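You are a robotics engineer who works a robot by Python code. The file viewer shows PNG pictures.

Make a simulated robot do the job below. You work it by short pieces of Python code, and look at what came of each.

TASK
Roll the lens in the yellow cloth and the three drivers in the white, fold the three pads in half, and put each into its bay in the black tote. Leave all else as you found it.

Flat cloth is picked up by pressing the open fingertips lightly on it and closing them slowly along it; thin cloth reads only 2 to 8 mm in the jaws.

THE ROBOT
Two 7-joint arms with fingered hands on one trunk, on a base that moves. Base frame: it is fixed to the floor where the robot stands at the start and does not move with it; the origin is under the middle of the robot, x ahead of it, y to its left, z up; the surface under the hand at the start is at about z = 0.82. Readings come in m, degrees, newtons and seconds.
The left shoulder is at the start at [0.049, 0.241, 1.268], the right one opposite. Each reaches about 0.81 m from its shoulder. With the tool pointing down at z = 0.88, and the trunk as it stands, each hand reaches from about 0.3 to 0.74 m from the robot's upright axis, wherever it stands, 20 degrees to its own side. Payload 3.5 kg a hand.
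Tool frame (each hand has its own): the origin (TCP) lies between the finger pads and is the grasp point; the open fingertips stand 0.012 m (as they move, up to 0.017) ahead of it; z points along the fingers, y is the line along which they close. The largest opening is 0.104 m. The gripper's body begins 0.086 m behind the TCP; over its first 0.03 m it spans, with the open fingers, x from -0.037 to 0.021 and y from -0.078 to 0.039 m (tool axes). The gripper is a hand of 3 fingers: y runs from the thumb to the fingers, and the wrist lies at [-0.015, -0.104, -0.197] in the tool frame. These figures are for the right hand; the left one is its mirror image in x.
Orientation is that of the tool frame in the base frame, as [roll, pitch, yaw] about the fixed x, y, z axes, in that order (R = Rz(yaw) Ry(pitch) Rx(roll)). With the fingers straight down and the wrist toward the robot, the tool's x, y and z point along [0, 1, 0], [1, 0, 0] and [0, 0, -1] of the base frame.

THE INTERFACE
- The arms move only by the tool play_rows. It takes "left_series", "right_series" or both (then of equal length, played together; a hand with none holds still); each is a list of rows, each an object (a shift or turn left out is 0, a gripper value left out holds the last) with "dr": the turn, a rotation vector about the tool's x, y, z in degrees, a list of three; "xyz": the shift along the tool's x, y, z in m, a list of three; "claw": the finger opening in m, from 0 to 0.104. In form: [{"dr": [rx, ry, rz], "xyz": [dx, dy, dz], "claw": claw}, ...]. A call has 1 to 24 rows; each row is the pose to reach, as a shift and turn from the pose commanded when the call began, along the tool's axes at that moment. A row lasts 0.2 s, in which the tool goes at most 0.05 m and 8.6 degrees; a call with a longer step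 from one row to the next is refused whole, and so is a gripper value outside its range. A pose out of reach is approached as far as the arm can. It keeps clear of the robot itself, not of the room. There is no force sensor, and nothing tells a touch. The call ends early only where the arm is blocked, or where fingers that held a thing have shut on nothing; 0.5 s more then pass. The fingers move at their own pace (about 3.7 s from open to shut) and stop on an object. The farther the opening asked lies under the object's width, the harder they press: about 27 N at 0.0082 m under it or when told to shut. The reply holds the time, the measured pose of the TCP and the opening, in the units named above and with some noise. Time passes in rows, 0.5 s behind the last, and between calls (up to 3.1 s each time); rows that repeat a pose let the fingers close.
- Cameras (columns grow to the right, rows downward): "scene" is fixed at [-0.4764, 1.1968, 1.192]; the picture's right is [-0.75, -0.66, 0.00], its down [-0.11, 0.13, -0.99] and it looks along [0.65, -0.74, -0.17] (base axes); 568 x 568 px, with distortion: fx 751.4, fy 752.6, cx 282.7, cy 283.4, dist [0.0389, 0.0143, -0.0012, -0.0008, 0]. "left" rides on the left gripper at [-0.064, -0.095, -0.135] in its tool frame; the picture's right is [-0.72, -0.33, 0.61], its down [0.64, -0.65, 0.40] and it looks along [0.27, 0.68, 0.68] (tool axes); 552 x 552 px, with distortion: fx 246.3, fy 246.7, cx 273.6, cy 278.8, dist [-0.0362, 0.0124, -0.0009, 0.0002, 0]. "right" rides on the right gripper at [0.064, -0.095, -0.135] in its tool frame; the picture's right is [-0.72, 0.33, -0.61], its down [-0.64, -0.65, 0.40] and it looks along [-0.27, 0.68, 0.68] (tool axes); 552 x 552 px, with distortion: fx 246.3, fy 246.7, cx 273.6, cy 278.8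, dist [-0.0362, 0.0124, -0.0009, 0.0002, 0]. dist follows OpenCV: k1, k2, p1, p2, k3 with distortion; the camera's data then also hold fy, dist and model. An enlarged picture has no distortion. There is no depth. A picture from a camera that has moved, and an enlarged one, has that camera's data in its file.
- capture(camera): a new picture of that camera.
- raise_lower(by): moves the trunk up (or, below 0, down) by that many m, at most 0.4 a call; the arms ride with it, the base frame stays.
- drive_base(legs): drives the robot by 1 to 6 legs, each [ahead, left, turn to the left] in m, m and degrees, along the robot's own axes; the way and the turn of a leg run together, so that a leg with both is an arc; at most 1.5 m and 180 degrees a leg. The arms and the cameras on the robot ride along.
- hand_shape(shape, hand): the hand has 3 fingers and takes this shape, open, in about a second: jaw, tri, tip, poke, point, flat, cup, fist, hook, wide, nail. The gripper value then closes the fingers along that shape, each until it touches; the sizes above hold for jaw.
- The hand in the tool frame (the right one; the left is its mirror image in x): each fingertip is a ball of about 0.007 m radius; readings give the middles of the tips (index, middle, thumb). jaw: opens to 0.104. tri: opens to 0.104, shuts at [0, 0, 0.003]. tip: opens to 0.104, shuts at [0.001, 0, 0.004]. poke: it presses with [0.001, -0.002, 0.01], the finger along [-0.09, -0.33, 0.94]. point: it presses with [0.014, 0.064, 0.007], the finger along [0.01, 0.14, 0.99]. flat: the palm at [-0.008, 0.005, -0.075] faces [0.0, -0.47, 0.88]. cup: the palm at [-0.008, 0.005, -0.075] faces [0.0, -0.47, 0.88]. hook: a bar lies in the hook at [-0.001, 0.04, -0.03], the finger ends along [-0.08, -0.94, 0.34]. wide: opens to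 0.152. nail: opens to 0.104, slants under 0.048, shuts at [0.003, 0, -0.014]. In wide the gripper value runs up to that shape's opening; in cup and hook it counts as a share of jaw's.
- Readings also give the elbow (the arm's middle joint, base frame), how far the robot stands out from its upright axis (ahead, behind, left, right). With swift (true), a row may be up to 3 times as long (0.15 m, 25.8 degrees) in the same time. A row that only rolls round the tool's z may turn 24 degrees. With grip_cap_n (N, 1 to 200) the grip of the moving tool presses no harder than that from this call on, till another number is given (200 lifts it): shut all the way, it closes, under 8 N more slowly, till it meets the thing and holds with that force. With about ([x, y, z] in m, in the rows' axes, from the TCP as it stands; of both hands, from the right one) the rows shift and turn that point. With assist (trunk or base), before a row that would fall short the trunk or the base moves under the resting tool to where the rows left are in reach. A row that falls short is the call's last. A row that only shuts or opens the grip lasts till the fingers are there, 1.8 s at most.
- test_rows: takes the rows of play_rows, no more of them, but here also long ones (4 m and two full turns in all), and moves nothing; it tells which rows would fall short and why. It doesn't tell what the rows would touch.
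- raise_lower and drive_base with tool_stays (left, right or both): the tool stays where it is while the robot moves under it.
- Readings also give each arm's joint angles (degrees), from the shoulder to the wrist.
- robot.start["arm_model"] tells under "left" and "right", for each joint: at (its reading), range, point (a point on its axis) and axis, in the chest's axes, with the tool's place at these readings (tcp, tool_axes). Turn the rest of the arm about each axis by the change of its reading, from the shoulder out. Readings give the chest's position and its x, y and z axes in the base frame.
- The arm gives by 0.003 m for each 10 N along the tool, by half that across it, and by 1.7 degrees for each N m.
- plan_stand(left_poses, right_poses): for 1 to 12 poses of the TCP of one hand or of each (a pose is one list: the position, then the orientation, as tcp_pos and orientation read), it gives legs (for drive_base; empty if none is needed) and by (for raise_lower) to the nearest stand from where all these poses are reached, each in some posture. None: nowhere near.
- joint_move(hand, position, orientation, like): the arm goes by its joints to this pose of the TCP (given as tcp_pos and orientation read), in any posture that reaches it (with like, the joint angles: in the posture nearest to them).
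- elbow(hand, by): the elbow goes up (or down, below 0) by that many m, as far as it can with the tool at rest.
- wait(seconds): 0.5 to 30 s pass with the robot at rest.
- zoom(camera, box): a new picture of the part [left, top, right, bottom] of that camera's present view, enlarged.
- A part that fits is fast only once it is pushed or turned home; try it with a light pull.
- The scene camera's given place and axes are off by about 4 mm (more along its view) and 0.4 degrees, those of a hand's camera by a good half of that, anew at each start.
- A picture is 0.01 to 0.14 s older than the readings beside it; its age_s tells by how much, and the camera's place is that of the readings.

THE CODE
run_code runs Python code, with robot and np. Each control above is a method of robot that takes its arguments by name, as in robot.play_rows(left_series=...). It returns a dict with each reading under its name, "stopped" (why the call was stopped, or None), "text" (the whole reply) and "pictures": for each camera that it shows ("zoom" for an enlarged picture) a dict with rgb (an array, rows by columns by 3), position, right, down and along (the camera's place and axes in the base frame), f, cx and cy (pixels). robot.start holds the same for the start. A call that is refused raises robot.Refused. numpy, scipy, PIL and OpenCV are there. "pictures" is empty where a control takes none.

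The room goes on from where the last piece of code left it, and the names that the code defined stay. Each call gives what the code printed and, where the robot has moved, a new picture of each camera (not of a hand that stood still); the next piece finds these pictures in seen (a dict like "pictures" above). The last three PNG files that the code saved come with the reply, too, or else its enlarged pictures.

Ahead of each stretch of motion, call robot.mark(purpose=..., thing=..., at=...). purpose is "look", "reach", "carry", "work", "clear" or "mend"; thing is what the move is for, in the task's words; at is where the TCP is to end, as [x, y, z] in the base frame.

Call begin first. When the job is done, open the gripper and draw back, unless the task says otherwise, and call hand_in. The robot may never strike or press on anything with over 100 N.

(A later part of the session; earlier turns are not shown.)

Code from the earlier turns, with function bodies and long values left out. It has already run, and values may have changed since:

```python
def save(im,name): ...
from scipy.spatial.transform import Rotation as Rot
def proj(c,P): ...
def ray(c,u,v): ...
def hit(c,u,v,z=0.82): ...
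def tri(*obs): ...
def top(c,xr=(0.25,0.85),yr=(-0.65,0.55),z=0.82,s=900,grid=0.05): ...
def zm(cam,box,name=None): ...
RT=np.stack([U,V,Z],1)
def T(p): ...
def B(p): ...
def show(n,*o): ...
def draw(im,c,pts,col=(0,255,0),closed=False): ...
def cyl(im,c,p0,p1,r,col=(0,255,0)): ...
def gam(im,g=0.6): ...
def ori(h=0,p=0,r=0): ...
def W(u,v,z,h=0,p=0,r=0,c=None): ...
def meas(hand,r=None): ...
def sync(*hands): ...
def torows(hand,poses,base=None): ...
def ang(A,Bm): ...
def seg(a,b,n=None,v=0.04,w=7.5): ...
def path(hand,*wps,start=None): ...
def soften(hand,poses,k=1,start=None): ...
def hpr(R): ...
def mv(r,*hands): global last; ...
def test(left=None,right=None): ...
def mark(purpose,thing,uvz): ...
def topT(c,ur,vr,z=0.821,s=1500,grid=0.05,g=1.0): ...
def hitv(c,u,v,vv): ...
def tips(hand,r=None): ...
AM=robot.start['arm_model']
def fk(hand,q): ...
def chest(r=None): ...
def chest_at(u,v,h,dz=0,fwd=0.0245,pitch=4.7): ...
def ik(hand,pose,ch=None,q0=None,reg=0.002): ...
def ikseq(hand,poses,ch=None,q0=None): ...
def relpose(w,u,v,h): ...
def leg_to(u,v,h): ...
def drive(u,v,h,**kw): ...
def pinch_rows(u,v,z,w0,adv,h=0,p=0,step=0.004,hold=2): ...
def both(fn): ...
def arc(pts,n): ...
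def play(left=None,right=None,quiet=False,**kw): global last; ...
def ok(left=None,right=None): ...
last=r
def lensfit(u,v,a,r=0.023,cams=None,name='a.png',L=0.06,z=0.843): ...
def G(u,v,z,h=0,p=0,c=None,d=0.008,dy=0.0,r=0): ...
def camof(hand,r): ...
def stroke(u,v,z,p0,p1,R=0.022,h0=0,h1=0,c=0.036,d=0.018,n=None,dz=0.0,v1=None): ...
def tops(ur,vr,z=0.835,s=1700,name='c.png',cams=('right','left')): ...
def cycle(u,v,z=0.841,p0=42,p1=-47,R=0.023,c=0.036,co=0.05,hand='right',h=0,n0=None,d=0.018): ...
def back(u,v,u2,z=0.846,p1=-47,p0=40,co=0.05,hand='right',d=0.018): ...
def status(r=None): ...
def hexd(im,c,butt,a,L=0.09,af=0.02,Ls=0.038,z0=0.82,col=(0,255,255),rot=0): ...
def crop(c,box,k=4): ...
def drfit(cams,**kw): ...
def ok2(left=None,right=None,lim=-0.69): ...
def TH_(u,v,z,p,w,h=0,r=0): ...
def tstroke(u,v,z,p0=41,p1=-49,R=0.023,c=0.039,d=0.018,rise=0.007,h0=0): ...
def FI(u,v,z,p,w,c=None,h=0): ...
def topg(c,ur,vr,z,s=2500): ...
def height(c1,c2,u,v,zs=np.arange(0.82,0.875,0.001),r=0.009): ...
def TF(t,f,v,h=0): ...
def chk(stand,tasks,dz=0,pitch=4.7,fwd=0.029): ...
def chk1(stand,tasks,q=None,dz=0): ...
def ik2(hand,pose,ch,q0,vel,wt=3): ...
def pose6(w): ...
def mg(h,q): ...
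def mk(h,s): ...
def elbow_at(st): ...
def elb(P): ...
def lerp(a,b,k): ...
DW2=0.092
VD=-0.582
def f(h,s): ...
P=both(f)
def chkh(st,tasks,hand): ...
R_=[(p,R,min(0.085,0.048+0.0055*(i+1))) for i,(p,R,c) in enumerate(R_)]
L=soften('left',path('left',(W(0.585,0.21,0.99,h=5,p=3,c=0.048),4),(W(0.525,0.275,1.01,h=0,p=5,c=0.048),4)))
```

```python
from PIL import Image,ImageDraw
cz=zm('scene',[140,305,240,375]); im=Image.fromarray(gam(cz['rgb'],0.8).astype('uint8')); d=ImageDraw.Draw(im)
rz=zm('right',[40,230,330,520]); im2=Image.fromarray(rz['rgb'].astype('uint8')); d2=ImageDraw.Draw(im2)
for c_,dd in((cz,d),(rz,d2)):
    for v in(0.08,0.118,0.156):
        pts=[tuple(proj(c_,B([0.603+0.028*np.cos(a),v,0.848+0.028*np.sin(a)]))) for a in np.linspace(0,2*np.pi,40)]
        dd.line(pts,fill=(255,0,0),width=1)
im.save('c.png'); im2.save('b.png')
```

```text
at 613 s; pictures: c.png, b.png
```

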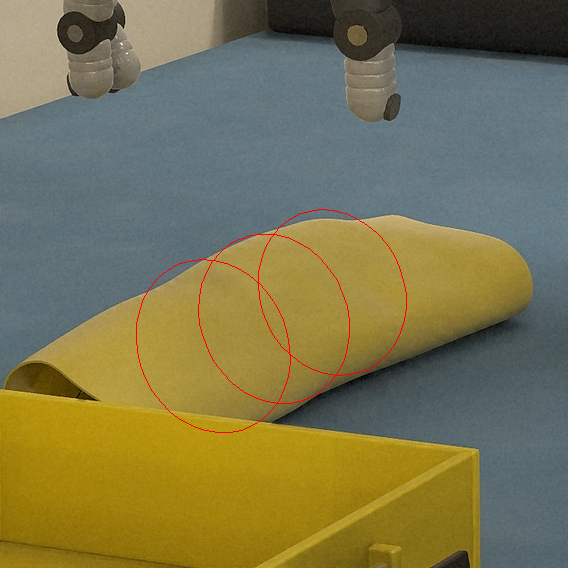

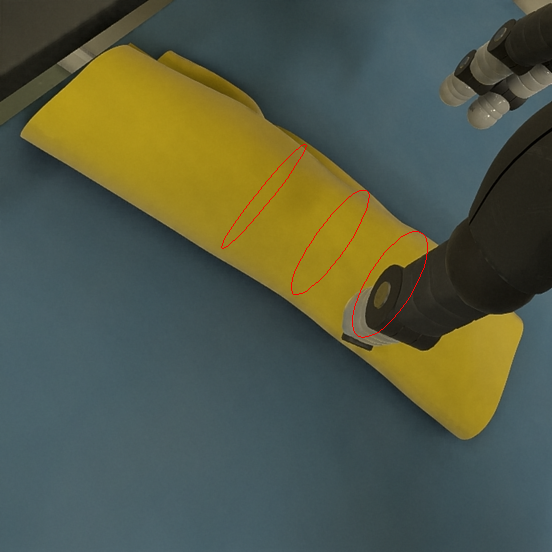

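```python
GL=lambda u,v,z,p,c=None,h=0: G(u,v,z,h=h,p=p,c=c,d=0.002)
o=path('right',(GL(0.598,0.118,0.885,14,0.08),2),(GL(0.604,0.118,0.848,17,0.072),3))
o+=[GL(0.604,0.118,0.848,17,c) for c in(0.066,0.06,0.055,0.05,0.04,0.04)]
if ok(right=o):
    play(right=o,grip_cap_n=20)
    print(np.round([T(t) for t in tips('right')],4))
    if 0.044<last['right_gripper_width']<0.062:
        mark('carry','lens roll',[0.72,-0.586,0.853])
        play(right=[GL(0.604,0.118,z,p,0.04) for z,p in[(0.854,17),(0.866,18),(0.885,19),(0.91,20),(0.935,21)]])
    cz=zm('scene',[125,250,245,370],'c.png')
```

```text
left T [0.5247 0.2745 1.0102] hpr [-0.1  5.1  0. ] w 0.0455 err [-0.3 -0.5  0.2] 0.1 q [71.9, 62.4, -81.5, 137.1, 33.2, -79.3, 78.5]
right T [0.6032 0.1188 0.8519] hpr [-0.1 16.9 -0.1] w 0.0399 err [-0.2  0.8  2. ] 0.2 q [45.5, -0.6, -77.9, 76.6, -13.4, -74.5, 80.9]
base [0.0957 0.0589] -0.6 chest [0.1241 0.0573 1.2687] t 617.0 stopped None
out [0.56, 0.24, 0.56, 0.3] elbows [0.3  0.55 1.21] [ 0.34 -0.15  1.04]
[[0.6301 0.1245 0.8562]
 [0.6312 0.1079 0.857 ]
 [0.5769 0.1186 0.841 ]]
at 617 s; pictures: scene, right, c.png
```

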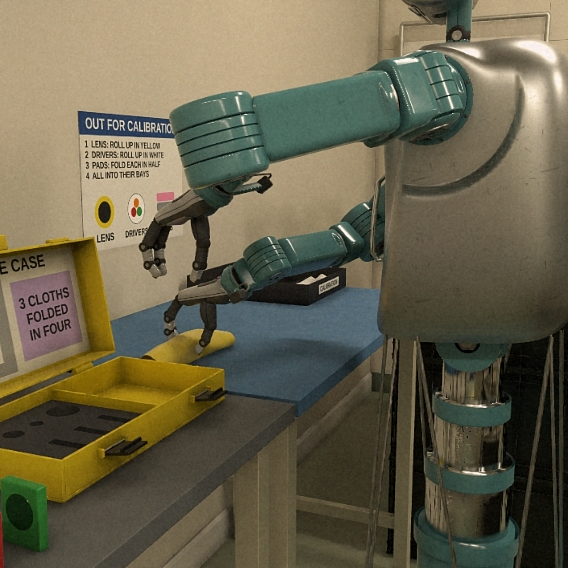

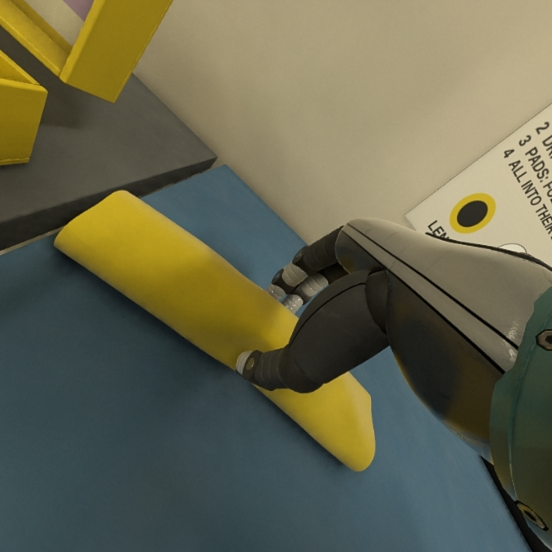

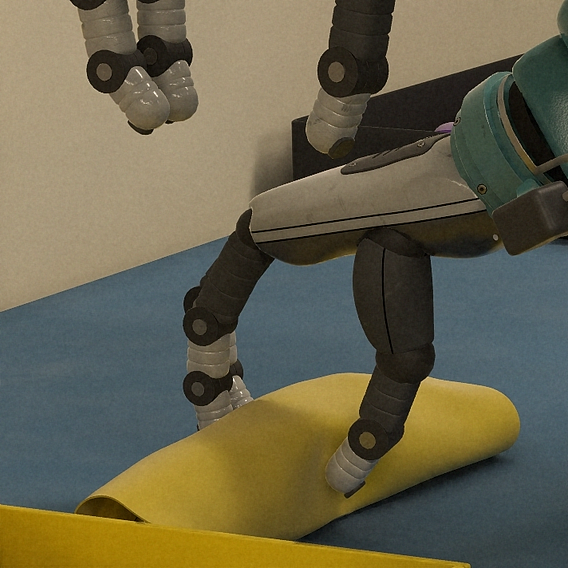

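```python
print(last['text'][-900:])
a=zm('right',[200,240,360,400]); b=zm('left',[380,160,520,300]); save(np.hstack([a['rgb'],b['rgb']]),'b.png')
s0=robot.start['pictures']['scene']; p=proj(s0,B([0.52,0.118,0.845])); print(p)
x,y=int(p[0]),int(p[1]); save(np.array(Image.fromarray(s0['rgb'][y-50:y+50,x-80:x+80].astype('uint8')).resize((960,600),Image.BICUBIC)),'a.png')
```

```text
 [174.9, 0.0, 107.9]
left_gripper_width: 0.0455
left_shape: jaw
left_fingertips: [[-0.006, 0.0317, 0.0037], [0.0111, 0.0308, 0.0047], [0.0, -0.0323, 0.0028]]
left_joint angles: [71.9, 62.4, -81.5, 137.1, 33.2, -79.3, 78.5]
left_elbow: [0.117, 0.617, 1.207]
right_tcp_pos: [0.537, 0.2994, 0.8519]
right_orientation: [163.1, 0.1, 107.9]
right_gripper_width: 0.0399
right_shape: jaw
right_fingertips: [[0.0057, 0.0269, 0.0037], [-0.0109, 0.0282, 0.0033], [-0.0002, -0.0284, 0.0028]]
right_joint angles: [45.5, -0.6, -77.9, 76.6, -13.4, -74.5, 80.9]
right_elbow: [0.374, -0.04, 1.043]
right joints allow a turn about the tool's z of: [30.0, -80.0]
trunk travel left (down, up): [-0.363, 0.391]
robot x, y, heading: [0.0728, 0.0856, 17.4]
stands out: [0.56, 0.24, 0.56, 0.3]
chest position: [0.1003, 0.0928, 1.2687]
chest axes: [[0.9505, 0.2997, -0.0825], [-0.3007, 0.9537, 0.0], [0.0787, 0.0248, 0.9966]]
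[228.6019 352.3131]
at 617 s; pictures: b.png, a.png
```

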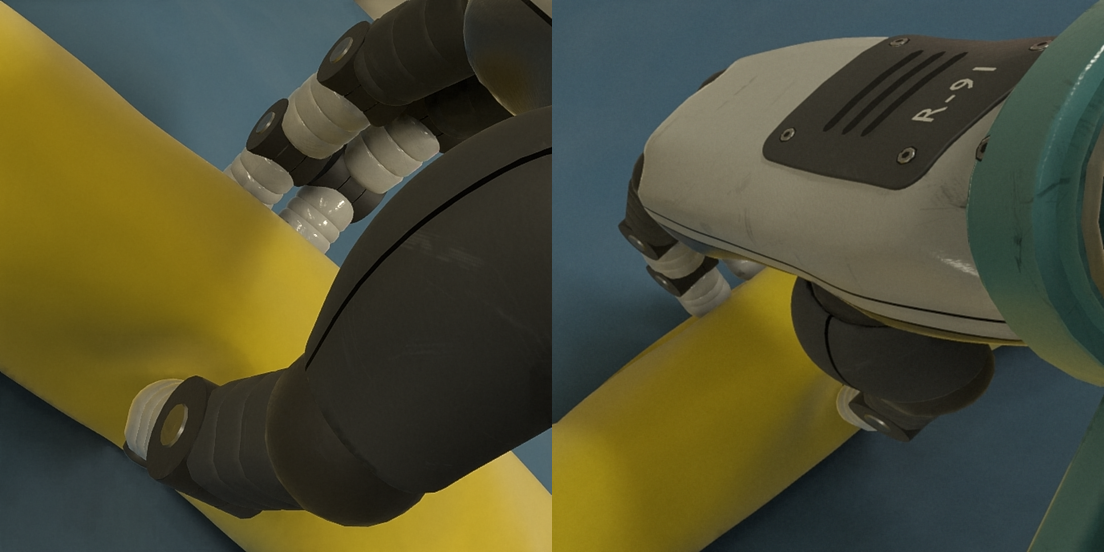

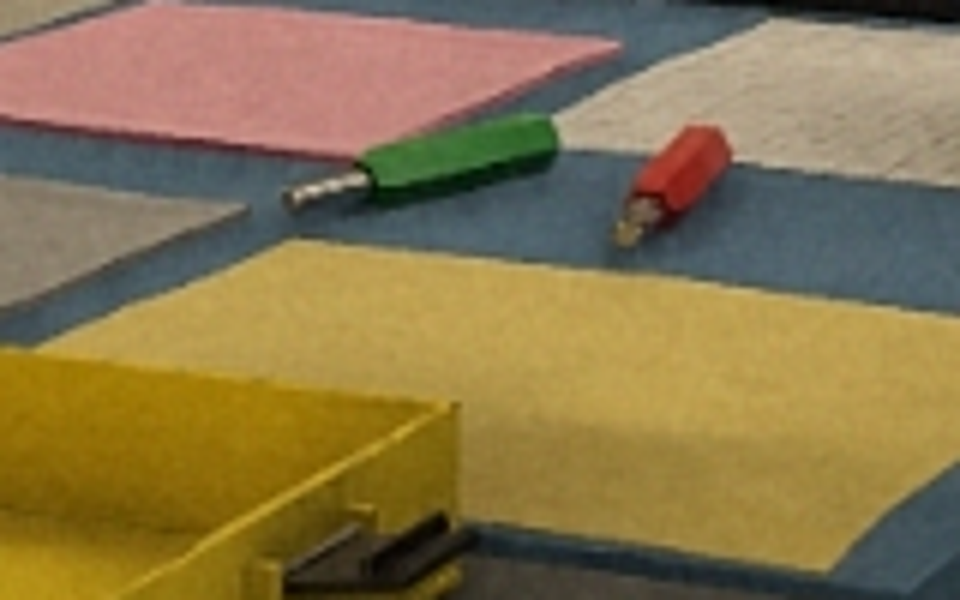

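```python
o=[GL(0.604,0.118,z,p,c) for z,p,c in[(0.848,17,0.046),(0.846,16,0.051),(0.843,15,0.052),(0.8405,15,0.052),(0.8405,15,0.046),(0.8405,15,0.04),(0.8405,15,0.028),(0.8405,15,0.028),(0.8405,15,0.028)]]
if ok(right=o):
    play(right=o,grip_cap_n=20)
    print(np.round([T(t) for t in tips('right')],4))
    if 0.034<last['right_gripper_width']<0.05:
        mark('carry','lens roll',[0.72,-0.586,0.85])
        play(right=[GL(0.604,0.118,z,p,0.028) for z,p in[(0.847,15),(0.86,16),(0.88,17),(0.905,19),(0.93,20)]])
    cz=zm('scene',[125,250,245,370],'c.png')
```

```text
left T [0.5249 0.2744 1.0101] hpr [-0.2  5.1  0. ] w 0.0455 err [-0.1 -0.6  0.1] 0.2 q [71.9, 62.5, -81.5, 137.1, 33.2, -79.3, 78.5]
right T [0.6037 0.1183 0.8425] hpr [-0.2 15.2  0. ] w 0.0407 err [0.2 0.3 0.1] 0.3 q [45.2, -1.0, -77.4, 74.6, -12.1, -73.2, 80.5]
base [0.0957 0.0588] -0.6 chest [0.1244 0.0572 1.2686] t 620.4 stopped None
out [0.56, 0.24, 0.56, 0.3] elbows [0.3  0.55 1.21] [ 0.34 -0.15  1.04]
[[0.631  0.124  0.8456]
 [0.6329 0.1064 0.8455]
 [0.577  0.1182 0.8324]]
left T [0.525  0.2745 1.0101] hpr [-0.1  5.1  0. ] w 0.0455 err [ 0.  -0.5  0.1] 0.1 q [71.9, 62.5, -81.5, 137.1, 33.2, -79.3, 78.5]
right T [0.6029 0.1175 0.9321] hpr [-0.2 19.8  0. ] w 0.0386 err [-0.4 -0.5  0.2] 0.3 q [50.1, 1.5, -75.9, 90.0, -10.7, -85.5, 76.3]
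base [0.0957 0.0588] -0.6 chest [0.1244 0.0571 1.2686] t 622.4 stopped None
out [0.56, 0.24, 0.56, 0.3] elbows [0.3  0.55 1.21] [ 0.36 -0.17  1.06]
at 623 s; pictures: scene, right, c.png
```

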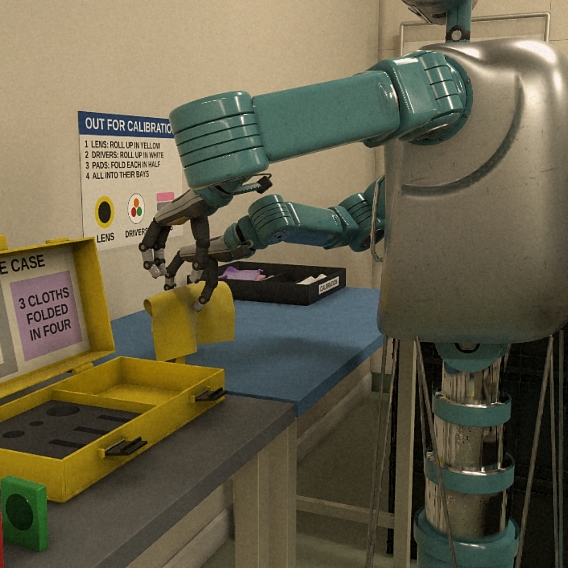

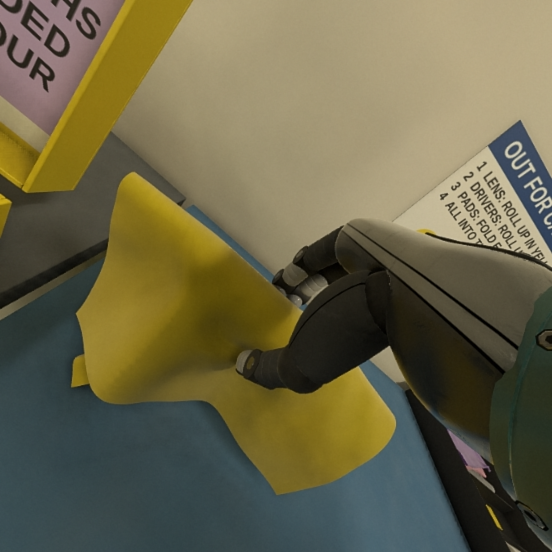

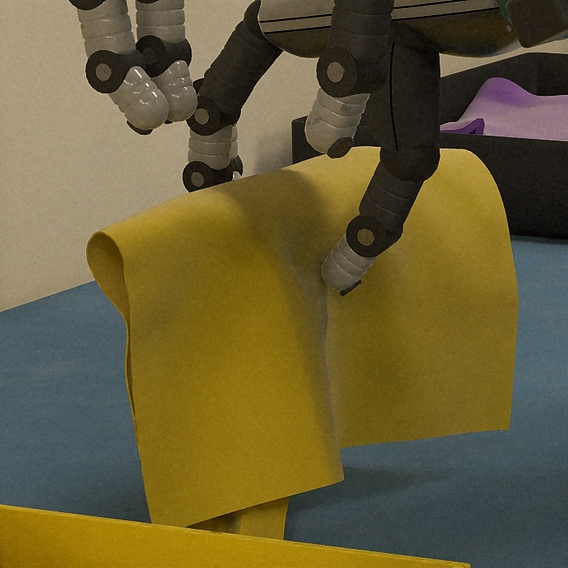

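```python
cz=zm('scene',[138,290,218,370]); save(gam(cz['rgb'],0.7),'c.png')
c=robot.capture(camera='left')['pictures']['left']; save(c['rgb'],'a.png')
a=zm('right',[50,290,250,490]); b=zm('left',[320,140,552,372]); save(np.hstack([a['rgb'],b['rgb']]),'b.png')
```

```text
at 630 s; pictures: c.png, a.png, b.png
```

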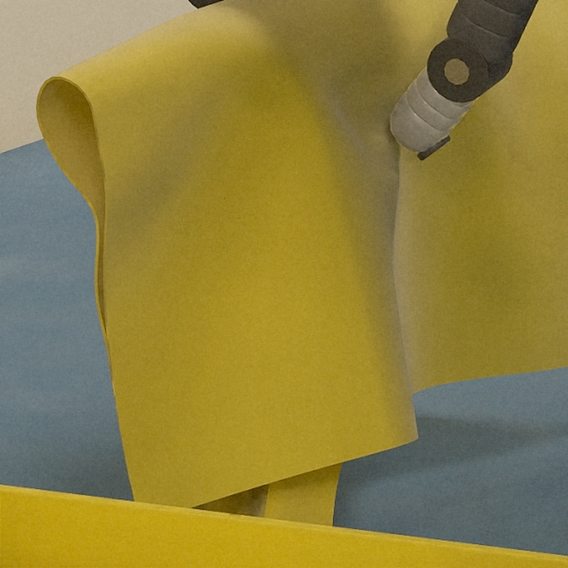

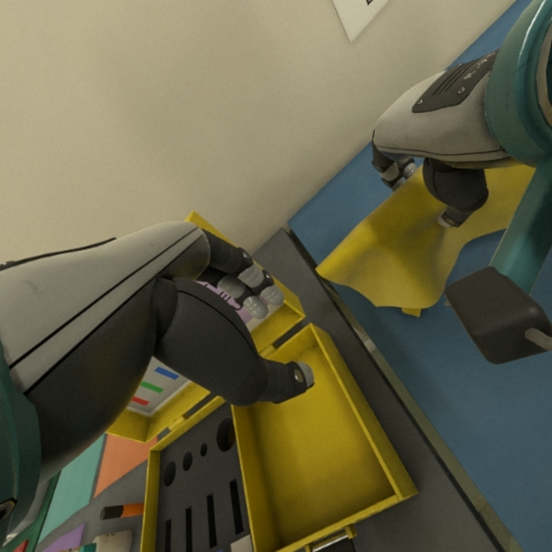

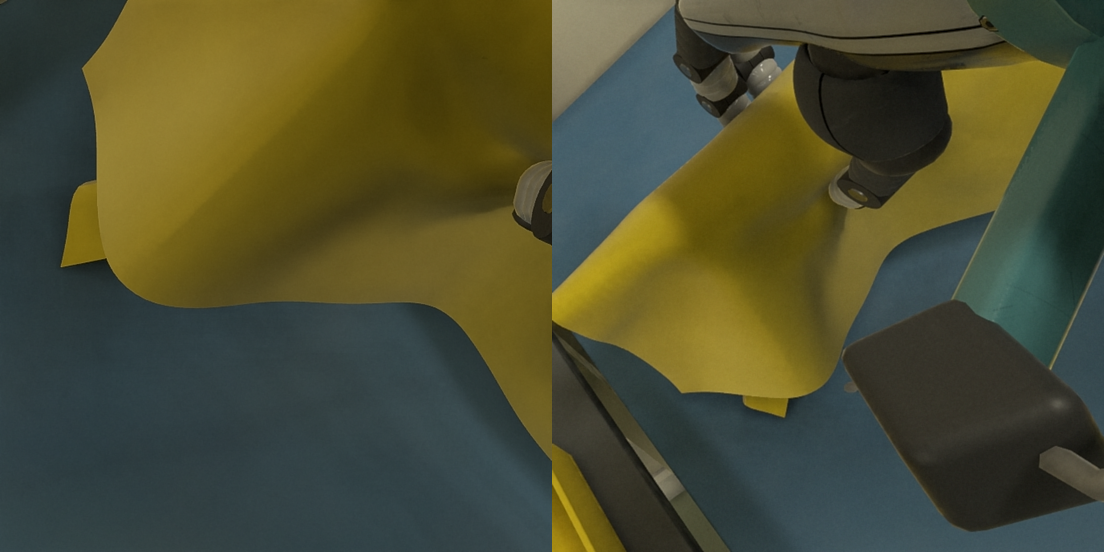

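```python
mark('look','lens roll',[0.64,0.09,0.968])
o=path('right',(GL(0.64,0.09,0.966,20,0.028,h=45),6))
if ok(right=o):
    play(right=o)
    cz=zm('scene',[125,265,235,375]); save(gam(cz['rgb'],0.7),'c.png')
```

```text
left T [0.5252 0.2743 1.01  ] hpr [-0.2  5.1  0. ] w 0.0455 err [ 0.2 -0.7  0. ] 0.2 q [71.9, 62.4, -81.5, 137.1, 33.1, -79.2, 78.5]
right T [0.6397 0.0893 0.9689] hpr [44.9 20.3  0.1] w 0.0375 err [ 0.2 -0.2  1. ] 0.3 q [66.9, 24.1, -80.8, 92.7, 34.2, -37.1, 37.1]
base [0.0957 0.0588] -0.6 chest [0.1245 0.0571 1.2689] t 632.2 stopped None
out [0.59, 0.24, 0.56, 0.4] elbows [0.3  0.55 1.21] [ 0.4  -0.28  1.14]
at 633 s; pictures: scene, right, c.png
```

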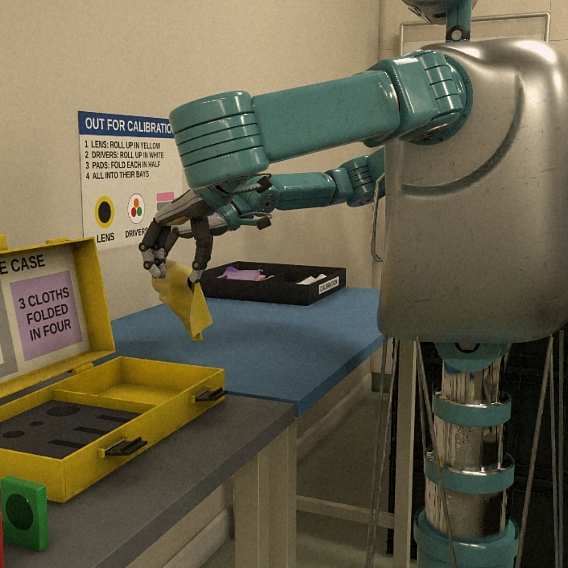

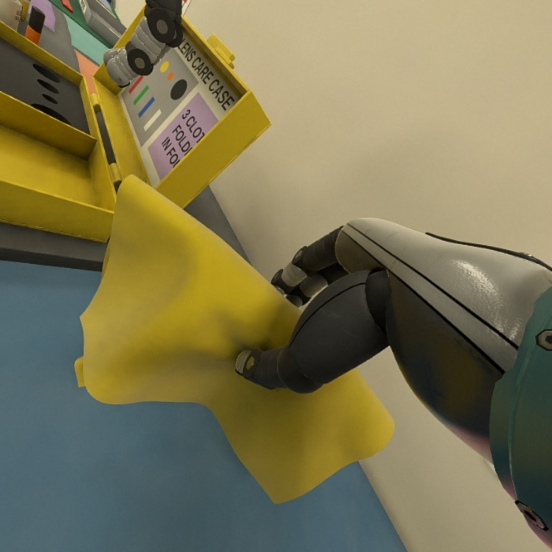

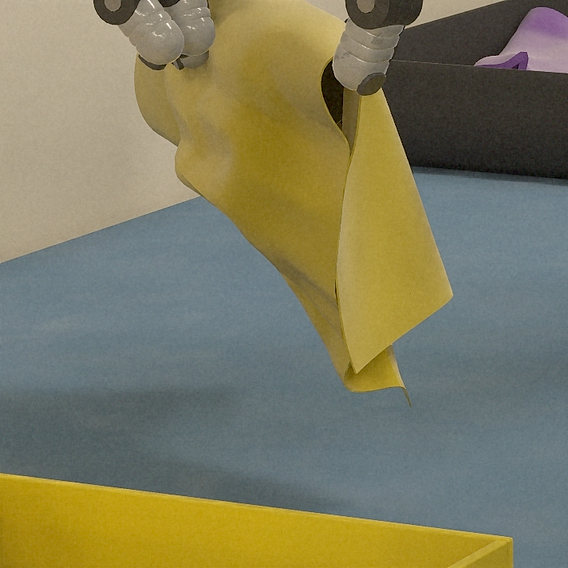

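```python
VL=-0.586; ST4=(0.16,-0.275,-19)
mark('carry','lens roll',[0.718,VL,0.85])
o=path('right',(relpose(GL(0.785,VL,1.008,20,0.028),*ST4),6))
chkh(ST4,[('carry',GL(0.785,VL,1.008,20)),('a',GL(0.80,VL,0.945,20)),('b',GL(0.75,VL,0.90,22)),('c',GL(0.718,VL,0.848,22))],'right')
if ok(right=o):
    play(right=o); print(elbow_at(ST4))
    if elbow_at(ST4)[1]>-0.70:
        drive(*ST4); sync('left','right')
        cz=zm('scene',[205,200,315,310]); save(gam(cz['rgb'],0.7),'c.png')
```

```text
right carry 0.0 0.0 [ 0.36 -0.69  1.17] [ 74.  23. -75.  70.  36. -40.  41.] 46
   right a 0.0 0.0 [ 0.37 -0.66  1.15] [ 70.  17. -76.  55.  34. -30.  39.] 40
   right b 0.0 0.0 [ 0.32 -0.69  1.1 ] [ 57.  24. -70.  70.  16. -31.  49.] 47
   right c 0.0 0.0 [ 0.29 -0.68  1.07] [ 49.  25. -66.  70.   7. -28.  53.] 48
left T [0.5249 0.2743 1.0095] hpr [-0.2  5.1  0. ] w 0.0455 err [-0.1 -0.7 -0.5] 0.2 q [71.9, 62.4, -81.5, 137.1, 33.2, -79.3, 78.5]
right T [ 0.7861 -0.0393  1.0103] hpr [18.6 20.  -0.1] w 0.0371 err [-0.1 -0.1  0.4] 0.2 q [74.0, 23.1, -74.6, 69.8, 36.3, -40.3, 40.9]
base [0.0956 0.0588] -0.6 chest [0.1245 0.0572 1.2685] t 636.4 stopped None
out [0.74, 0.24, 0.56, 0.41] elbows [0.3  0.55 1.21] [ 0.41 -0.28  1.17]
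[ 0.355 -0.695  1.172]
leg [0.12083996703430164, -0.3193810522621803, -18.400000000000002]
left T [ 0.6399 -0.2046  1.0101] hpr [-18.4   5.1   0. ] w 0.0455 err [0. 0. 0.] 0.0 q [71.9, 62.4, -81.5, 137.1, 33.1, -79.2, 78.5]
right T [ 0.7889 -0.5847  1.0099] hpr [ 0.2 20.1 -0.2] w 0.0368 err [0. 0. 0.] 0.0 q [73.7, 23.2, -74.5, 70.0, 35.9, -40.3, 41.1]
base [ 0.1639 -0.2743] -18.6 chest [ 0.1913 -0.2855  1.2689] t 649.2 stopped None
out [0.74, 0.24, 0.56, 0.41] elbows [0.51 0.13 1.21] [ 0.36 -0.7   1.17]
at 650 s; pictures: scene, right, left, c.png
```

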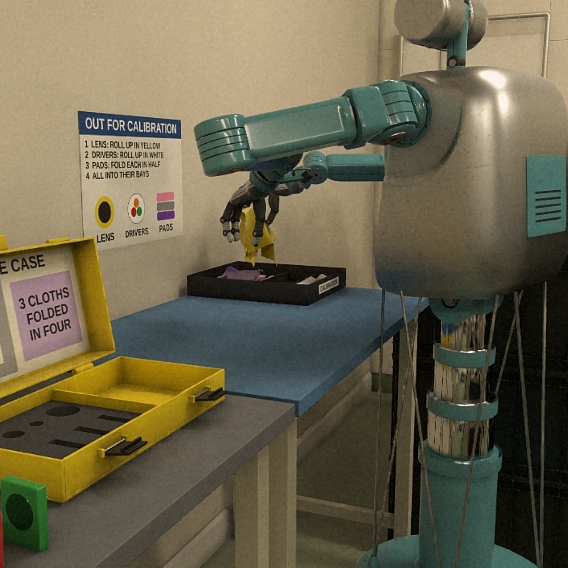

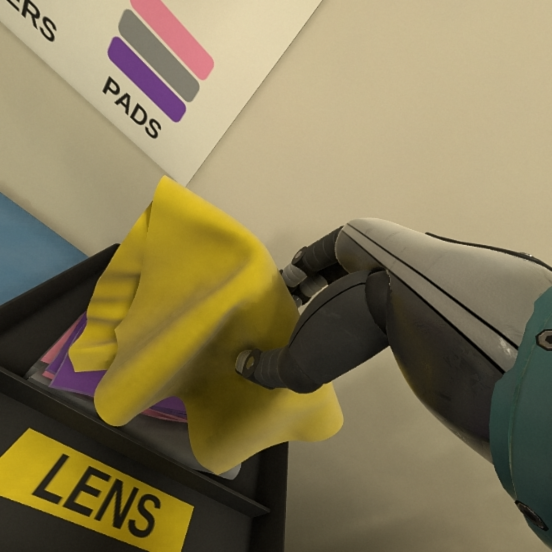

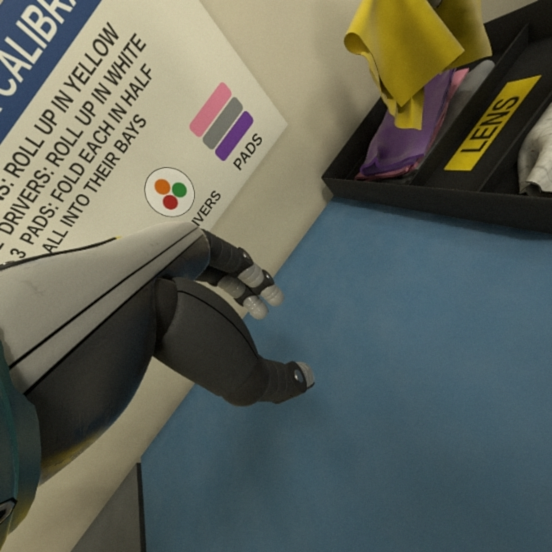

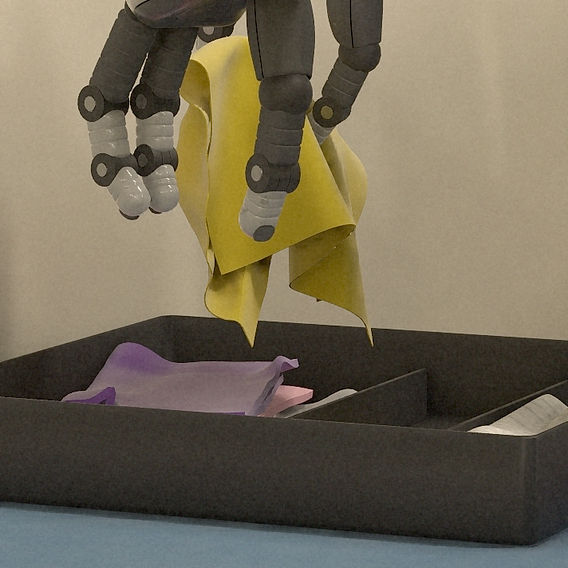

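```python
print(last['text'][:400])
cz=zm('scene',[225,203,290,268]); save(gam(cz['rgb'],0.7),'c.png')
a=zm('right',[50,165,370,485]); b=zm('left',[335,0,505,170]); save(np.hstack([a['rgb'],b['rgb']]),'b.png')
for P_ in[(0.789,-0.586,1.008),(0.789,-0.46,1.008),(0.789,-0.71,1.008),(0.76,-0.65,0.89),(0.76,-0.52,0.89)]: print(P_,np.round(proj(cz,B(P_))),np.round(proj(a,B(P_))),np.round(proj(b,B(P_))))
```

```text
time_s: 649.2
left_tcp_pos: [0.6718, 0.0031, 1.0101]
left_orientation: [174.9, 0.0, 89.6]
left_gripper_width: 0.0455
left_shape: jaw
left_fingertips: [[-0.006, 0.0317, 0.0037], [0.0111, 0.0308, 0.0047], [0.0, -0.0323, 0.0028]]
left_joint angles: [71.9, 62.4, -81.5, 137.1, 33.1, -79.2, 78.5]
left_elbow: [0.45, 0.28, 1.207]
right_tcp_pos: [0.931, -0.3123, 1.0099]
right_orientation: [159.9, 0.2, 108.
(0.789, -0.586, 1.008) [286. 184.] [374. 280.] [246.   7.]
(0.789, -0.46, 1.008) [107. 219.] [107.  63.] [ 40. 287.]
(0.789, -0.71, 1.008) [444. 153.] [552. 425.] [ 454. -274.]
(0.76, -0.65, 0.89) [453. 534.] [301. 507.] [479. 169.]
(0.76, -0.52, 0.89) [283. 590.] [ 71. 374.] [295. 415.]
at 656 s; pictures: c.png, b.png
```

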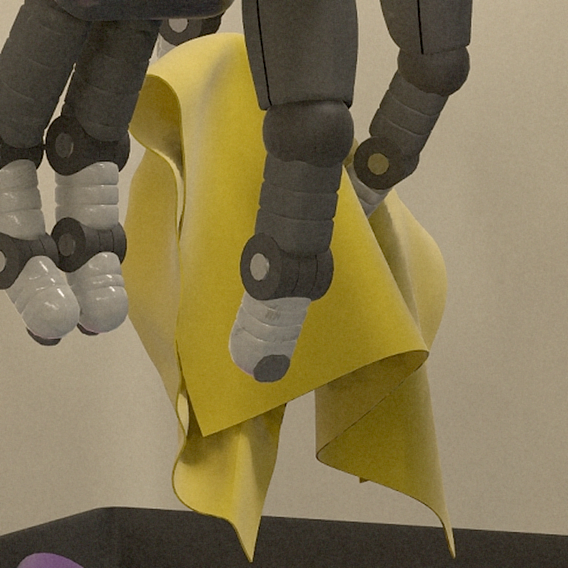

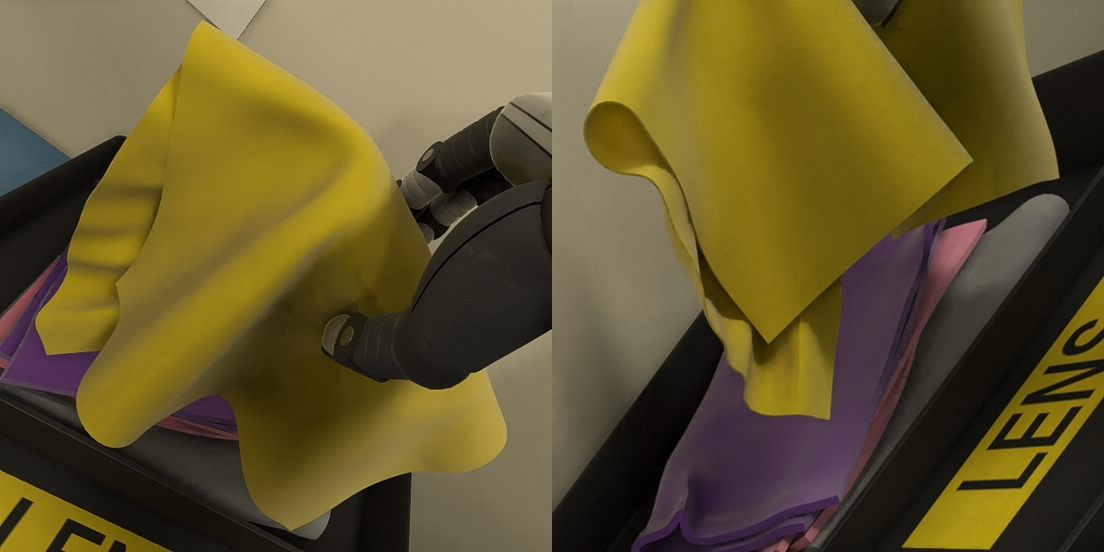

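```python
for n,o in dict(left_loop=[(a,200,20),(b,62,103),(cz,150,75)],hump=[(a,352,122),(cz,228,35)],tailL=[(a,118,283),(b,215,343),(cz,203,436)],innerL=[(a,48,354),(b,278,418),(cz,252,562)],tailR=[(a,290,530),(b,507,178),(cz,455,556)],flareR=[(a,505,435),(cz,445,280)]).items():
    P_,e=tri(*o); print(n,np.round(T(P_),3),e)
def GR(u,v,z,p,al,c=None,h=0):
    R=ori(h,p,0)@Rot.from_euler('y',al,degrees=True).as_matrix(); return (B([u,v,z])-R@np.array([0,0,0.002]),R,c)
print(RT.T@GR(0.78,VL,1,20,30)[1][:,2])
ST4=(0.1639,-0.2743,-18.6)
for al in(30,-30):
    print(al); chkh(ST4,[('carry',GR(0.785,VL,1.0,20,al)),('b',GR(0.75,VL,0.90,22,al)),('c',GR(0.718,VL,0.848,22,al))],'right')
```

```text
left_loop [ 0.779 -0.481  1.048] [0.0015, 0.0054, 0.0051]
hump [ 0.783 -0.533  1.057] [0.0013, 0.0013]
tailL [ 0.778 -0.509  0.936] [0.0023, 0.0021, 0.004]
innerL [ 0.76  -0.508  0.899] [0.002, 0.0024, 0.0042]
tailR [ 0.754 -0.651  0.882] [0.0019, 0.003, 0.0049]
flareR [ 0.802 -0.728  0.966] [0.0057, 0.0057]
[ 0.2962  0.5    -0.8138]
30
   right carry 0.0 0.0 [ 0.35 -0.67  1.13] [ 61.  18. -42.  50.  84. -40. -15.] 41
   right b 0.0 0.0 [ 0.32 -0.65  1.07] [ 49.  16. -36.  47.  92. -35. -36.] 39
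   right c 0.0 0.0 [ 0.3  -0.65  1.05] [ 42.  16. -31.  47.  97. -34. -46.] 39
-30
   right carry 0.0 0.0 [ 0.39 -0.65  1.17] [ 75.  13. -84.  69.   8. -64.  52.] 36
   right b 0.0 0.0 [ 0.36 -0.64  1.12] [ 64.  14. -89.  68.  -6. -61.  65.] 37
   right c 0.0 0.0 [ 0.35 -0.64  1.09] [ 59.  16. -91.  68. -13. -61.  72.] 39
at 656 s; pictures: none, as the robot has not moved
```

```python
VL=-0.575
o=path('right',(GR(0.778,VL,0.962,20,-21,0.028),4))
print(elb(o))
if ok2(right=o,lim=-0.70):
    play(right=o)
    cz=zm('scene',[215,215,315,315]); save(gam(cz['rgb'],0.7),'c.png')
    a=seen_l=robot.capture(camera='left')['pictures']['left']; b=zm('left',[340,0,540,200]); save(b['rgb'],'b.png')
```

```text
[(-0.688, 71, np.float64(0.0)), (-0.679, 71, np.float64(0.0)), (-0.668, 71, np.float64(0.0)), (-0.656, 70, np.float64(0.0))]
left T [ 0.64   -0.2047  1.0101] hpr [-18.4   5.1   0. ] w 0.0455 err [ 0.1 -0.   0. ] 0.0 q [71.9, 62.4, -81.5, 137.1, 33.2, -79.2, 78.5]
right T [ 0.7772 -0.574   0.9637] hpr [ -7.2  21.4 -19.5] w 0.0365 err [-0.2  0.3 -0.1] 0.4 q [69.1, 15.3, -79.4, 70.5, 8.0, -56.5, 52.8]
base [ 0.1639 -0.2744] -18.6 chest [ 0.1915 -0.2854  1.2689] t 657.4 stopped None
out [0.72, 0.24, 0.56, 0.36] elbows [0.51 0.13 1.21] [ 0.37 -0.66  1.14]
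at 660 s; pictures: scene, right, c.png, b.png
```

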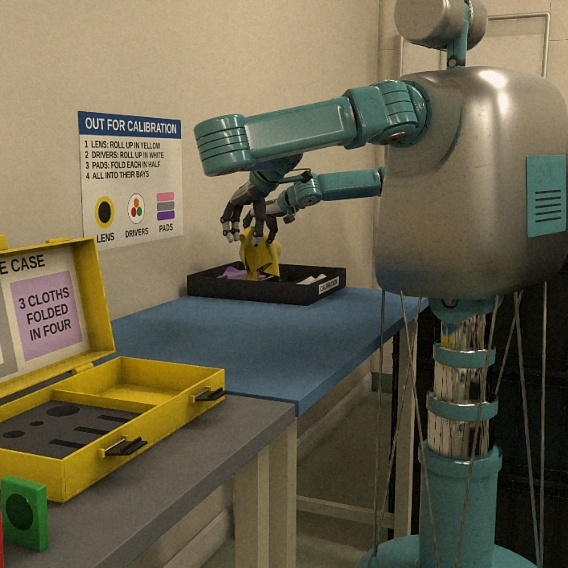

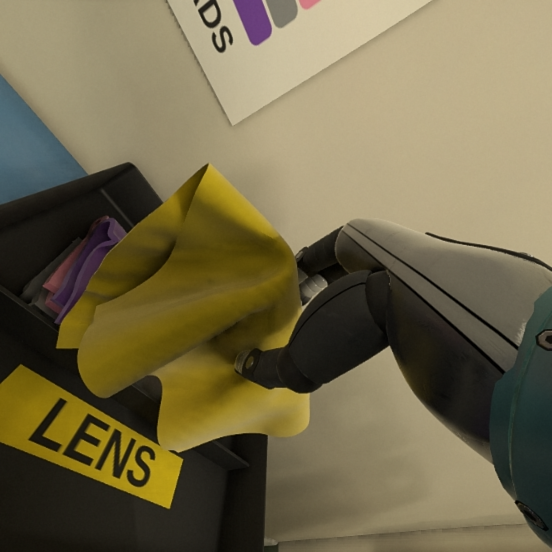

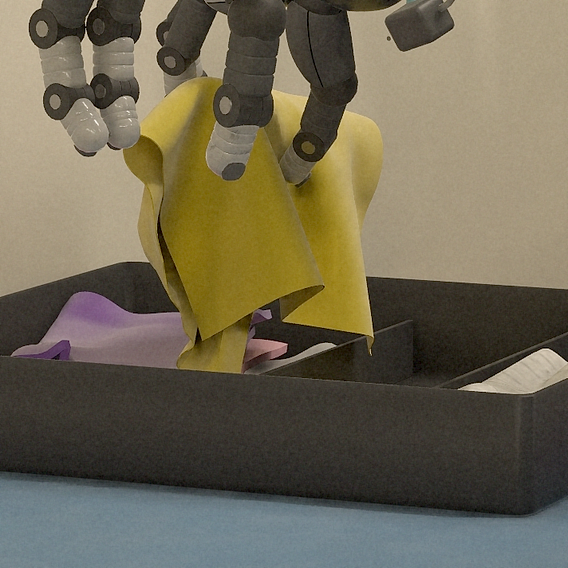

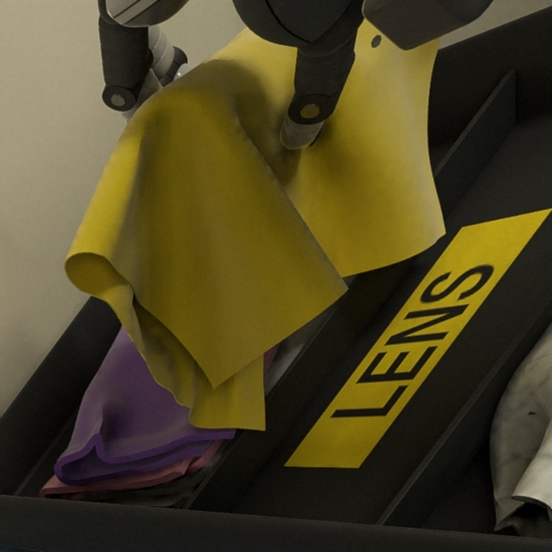

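```python
A=[(0.777,0.945,20),(0.773,0.928,20),(0.766,0.912,21),(0.754,0.899,21),(0.741,0.888,22),(0.729,0.877,22),(0.721,0.865,22),(0.719,0.856,22),(0.719,0.851,22)]
o=[GR(u,VL,z,p,-21,0.028) for u,z,p in A]
if ok2(right=o,lim=-0.70):
    play(right=o)
    print(np.round([T(t) for t in tips('right')],4))
    cz=zm('scene',[235,235,325,310]); save(gam(cz['rgb'],0.7),'c.png')
    b=zm('left',[372,40,552,220]); save(b['rgb'],'b.png')
```

```text
left T [ 0.6401 -0.2043  1.01  ] hpr [-18.4   5.1   0. ] w 0.0455 err [ 0.2  0.3 -0.1] 0.0 q [71.9, 62.5, -81.5, 137.1, 33.2, -79.3, 78.5]
right T [ 0.7189 -0.5736  0.8542] hpr [ -7.9  23.4 -19.6] w 0.0368 err [0.6 0.6 1.5] 0.3 q [55.5, 18.8, -82.8, 72.9, -11.5, -53.3, 67.7]
base [ 0.164  -0.2743] -18.6 chest [ 0.1916 -0.2852  1.2688] t 666.5 stopped None
out [0.67, 0.24, 0.56, 0.38] elbows [0.51 0.13 1.21] [ 0.33 -0.66  1.08]
[[ 0.7438 -0.5701  0.8581]
 [ 0.7441 -0.5847  0.8638]
 [ 0.6942 -0.5735  0.8409]]
at 667 s; pictures: scene, right, c.png, b.png
```

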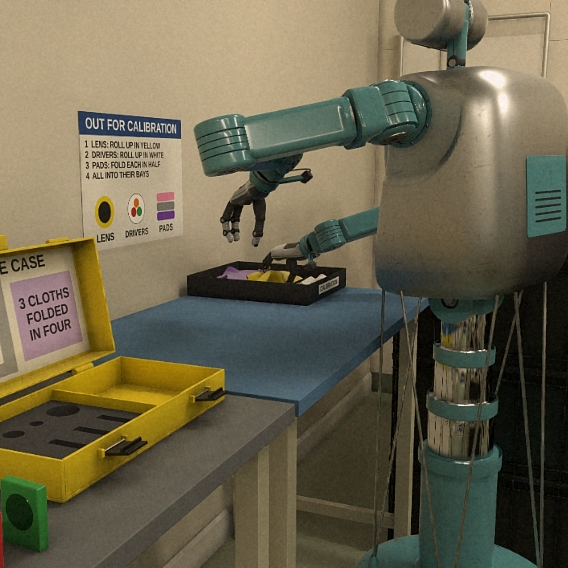

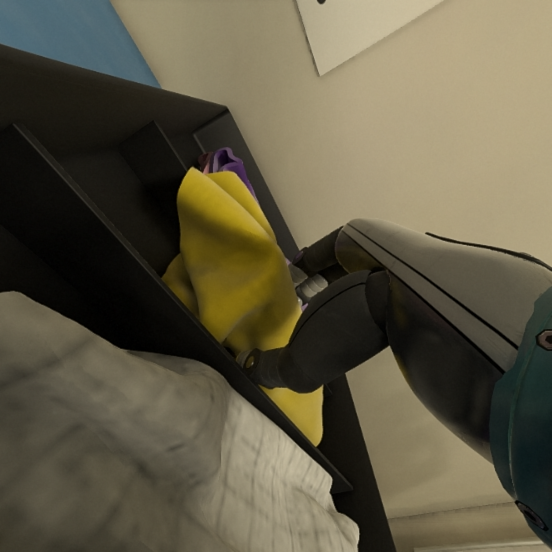

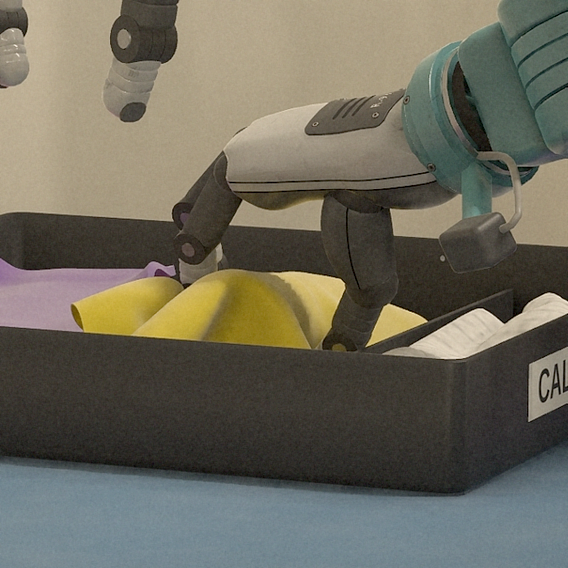

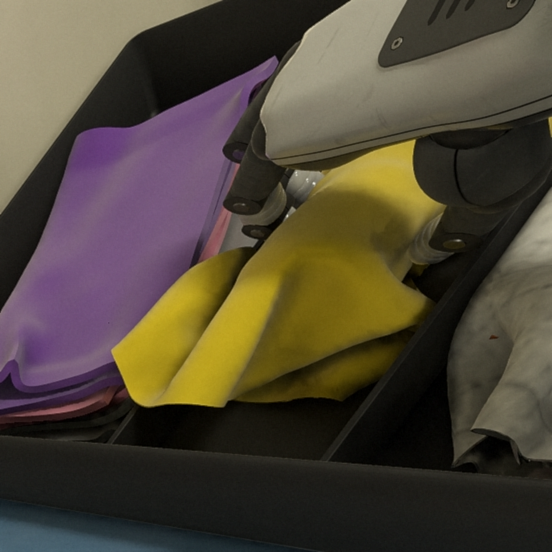

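```python
mark('clear','lens roll',[0.715,-0.56,0.95])
o=[GR(u,VL,z,p,al,c) for u,z,p,al,c in[(0.720,0.851,22,-21,0.042),(0.721,0.851,21,-21,0.047),(0.721,0.852,20,-21,0.052),(0.721,0.858,18,-20,0.054),(0.720,0.870,16,-18,0.056),(0.719,0.89,13,-14,0.056)]]
o+=path('right',(GR(0.715,-0.56,0.95,4,0,0.05),3),start=o[-1])
if ok2(right=o,lim=-0.70):
    play(right=o)
    cz=zm('scene',[235,235,325,310]); save(gam(cz['rgb'],0.7),'c.png')
    b=zm('left',[372,40,552,220]); save(b['rgb'],'b.png')
    tops((0.62,0.84),(-0.76,-0.41),z=0.85,s=1600,name='a.png')
```

```text
elbow would be at -0.7017539385698528
at 667 s; pictures: scene
```

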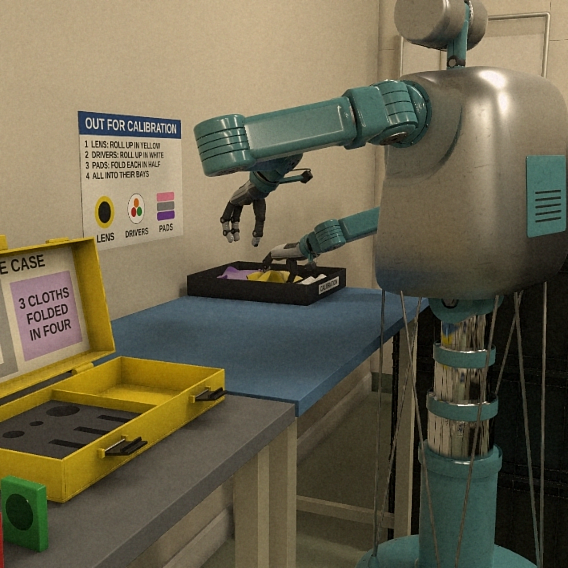

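```python
mark('clear','lens roll',[0.735,-0.53,0.945])
o=o[:6]+path('right',(GR(0.735,-0.53,0.945,4,0,0.045),3),start=o[5])
print(elb(o))
if ok2(right=o,lim=-0.69):
    play(right=o)
    cz=zm('scene',[235,235,325,310]); save(gam(cz['rgb'],0.7),'c.png')
    b=zm('left',[372,40,552,220]); save(b['rgb'],'b.png')
    tops((0.62,0.84),(-0.76,-0.41),z=0.85,s=1600,name='a.png')
```

```text
[(-0.659, 72, np.float64(0.0)), (-0.658, 71, np.float64(0.0)), (-0.658, 71, np.float64(0.0)), (-0.662, 72, np.float64(0.0)), (-0.671, 75, np.float64(0.0)), (-0.684, 77, np.float64(0.0)), (-0.682, 77, np.float64(0.0)), (-0.678, 75, np.float64(0.0)), (-0.672, 72, np.float64(0.0))]
left T [ 0.6398 -0.2045  1.0101] hpr [-18.4   5.1   0. ] w 0.0455 err [-0.1  0.1  0. ] 0.0 q [71.9, 62.4, -81.5, 137.1, 33.1, -79.2, 78.5]
right T [ 0.7348 -0.5301  0.9472] hpr [0.2 4.  0.3] w 0.0461 err [-0.  -0.1  0.2] 0.4 q [70.8, 18.7, -75.8, 72.4, 41.6, -55.0, 40.6]
base [ 0.1639 -0.2744] -18.6 chest [ 0.1913 -0.2852  1.269 ] t 669.5 stopped None
out [0.69, 0.24, 0.56, 0.38] elbows [0.51 0.13 1.21] [ 0.37 -0.67  1.15]
at 670 s; pictures: scene, right, c.png, b.png, a.png
```

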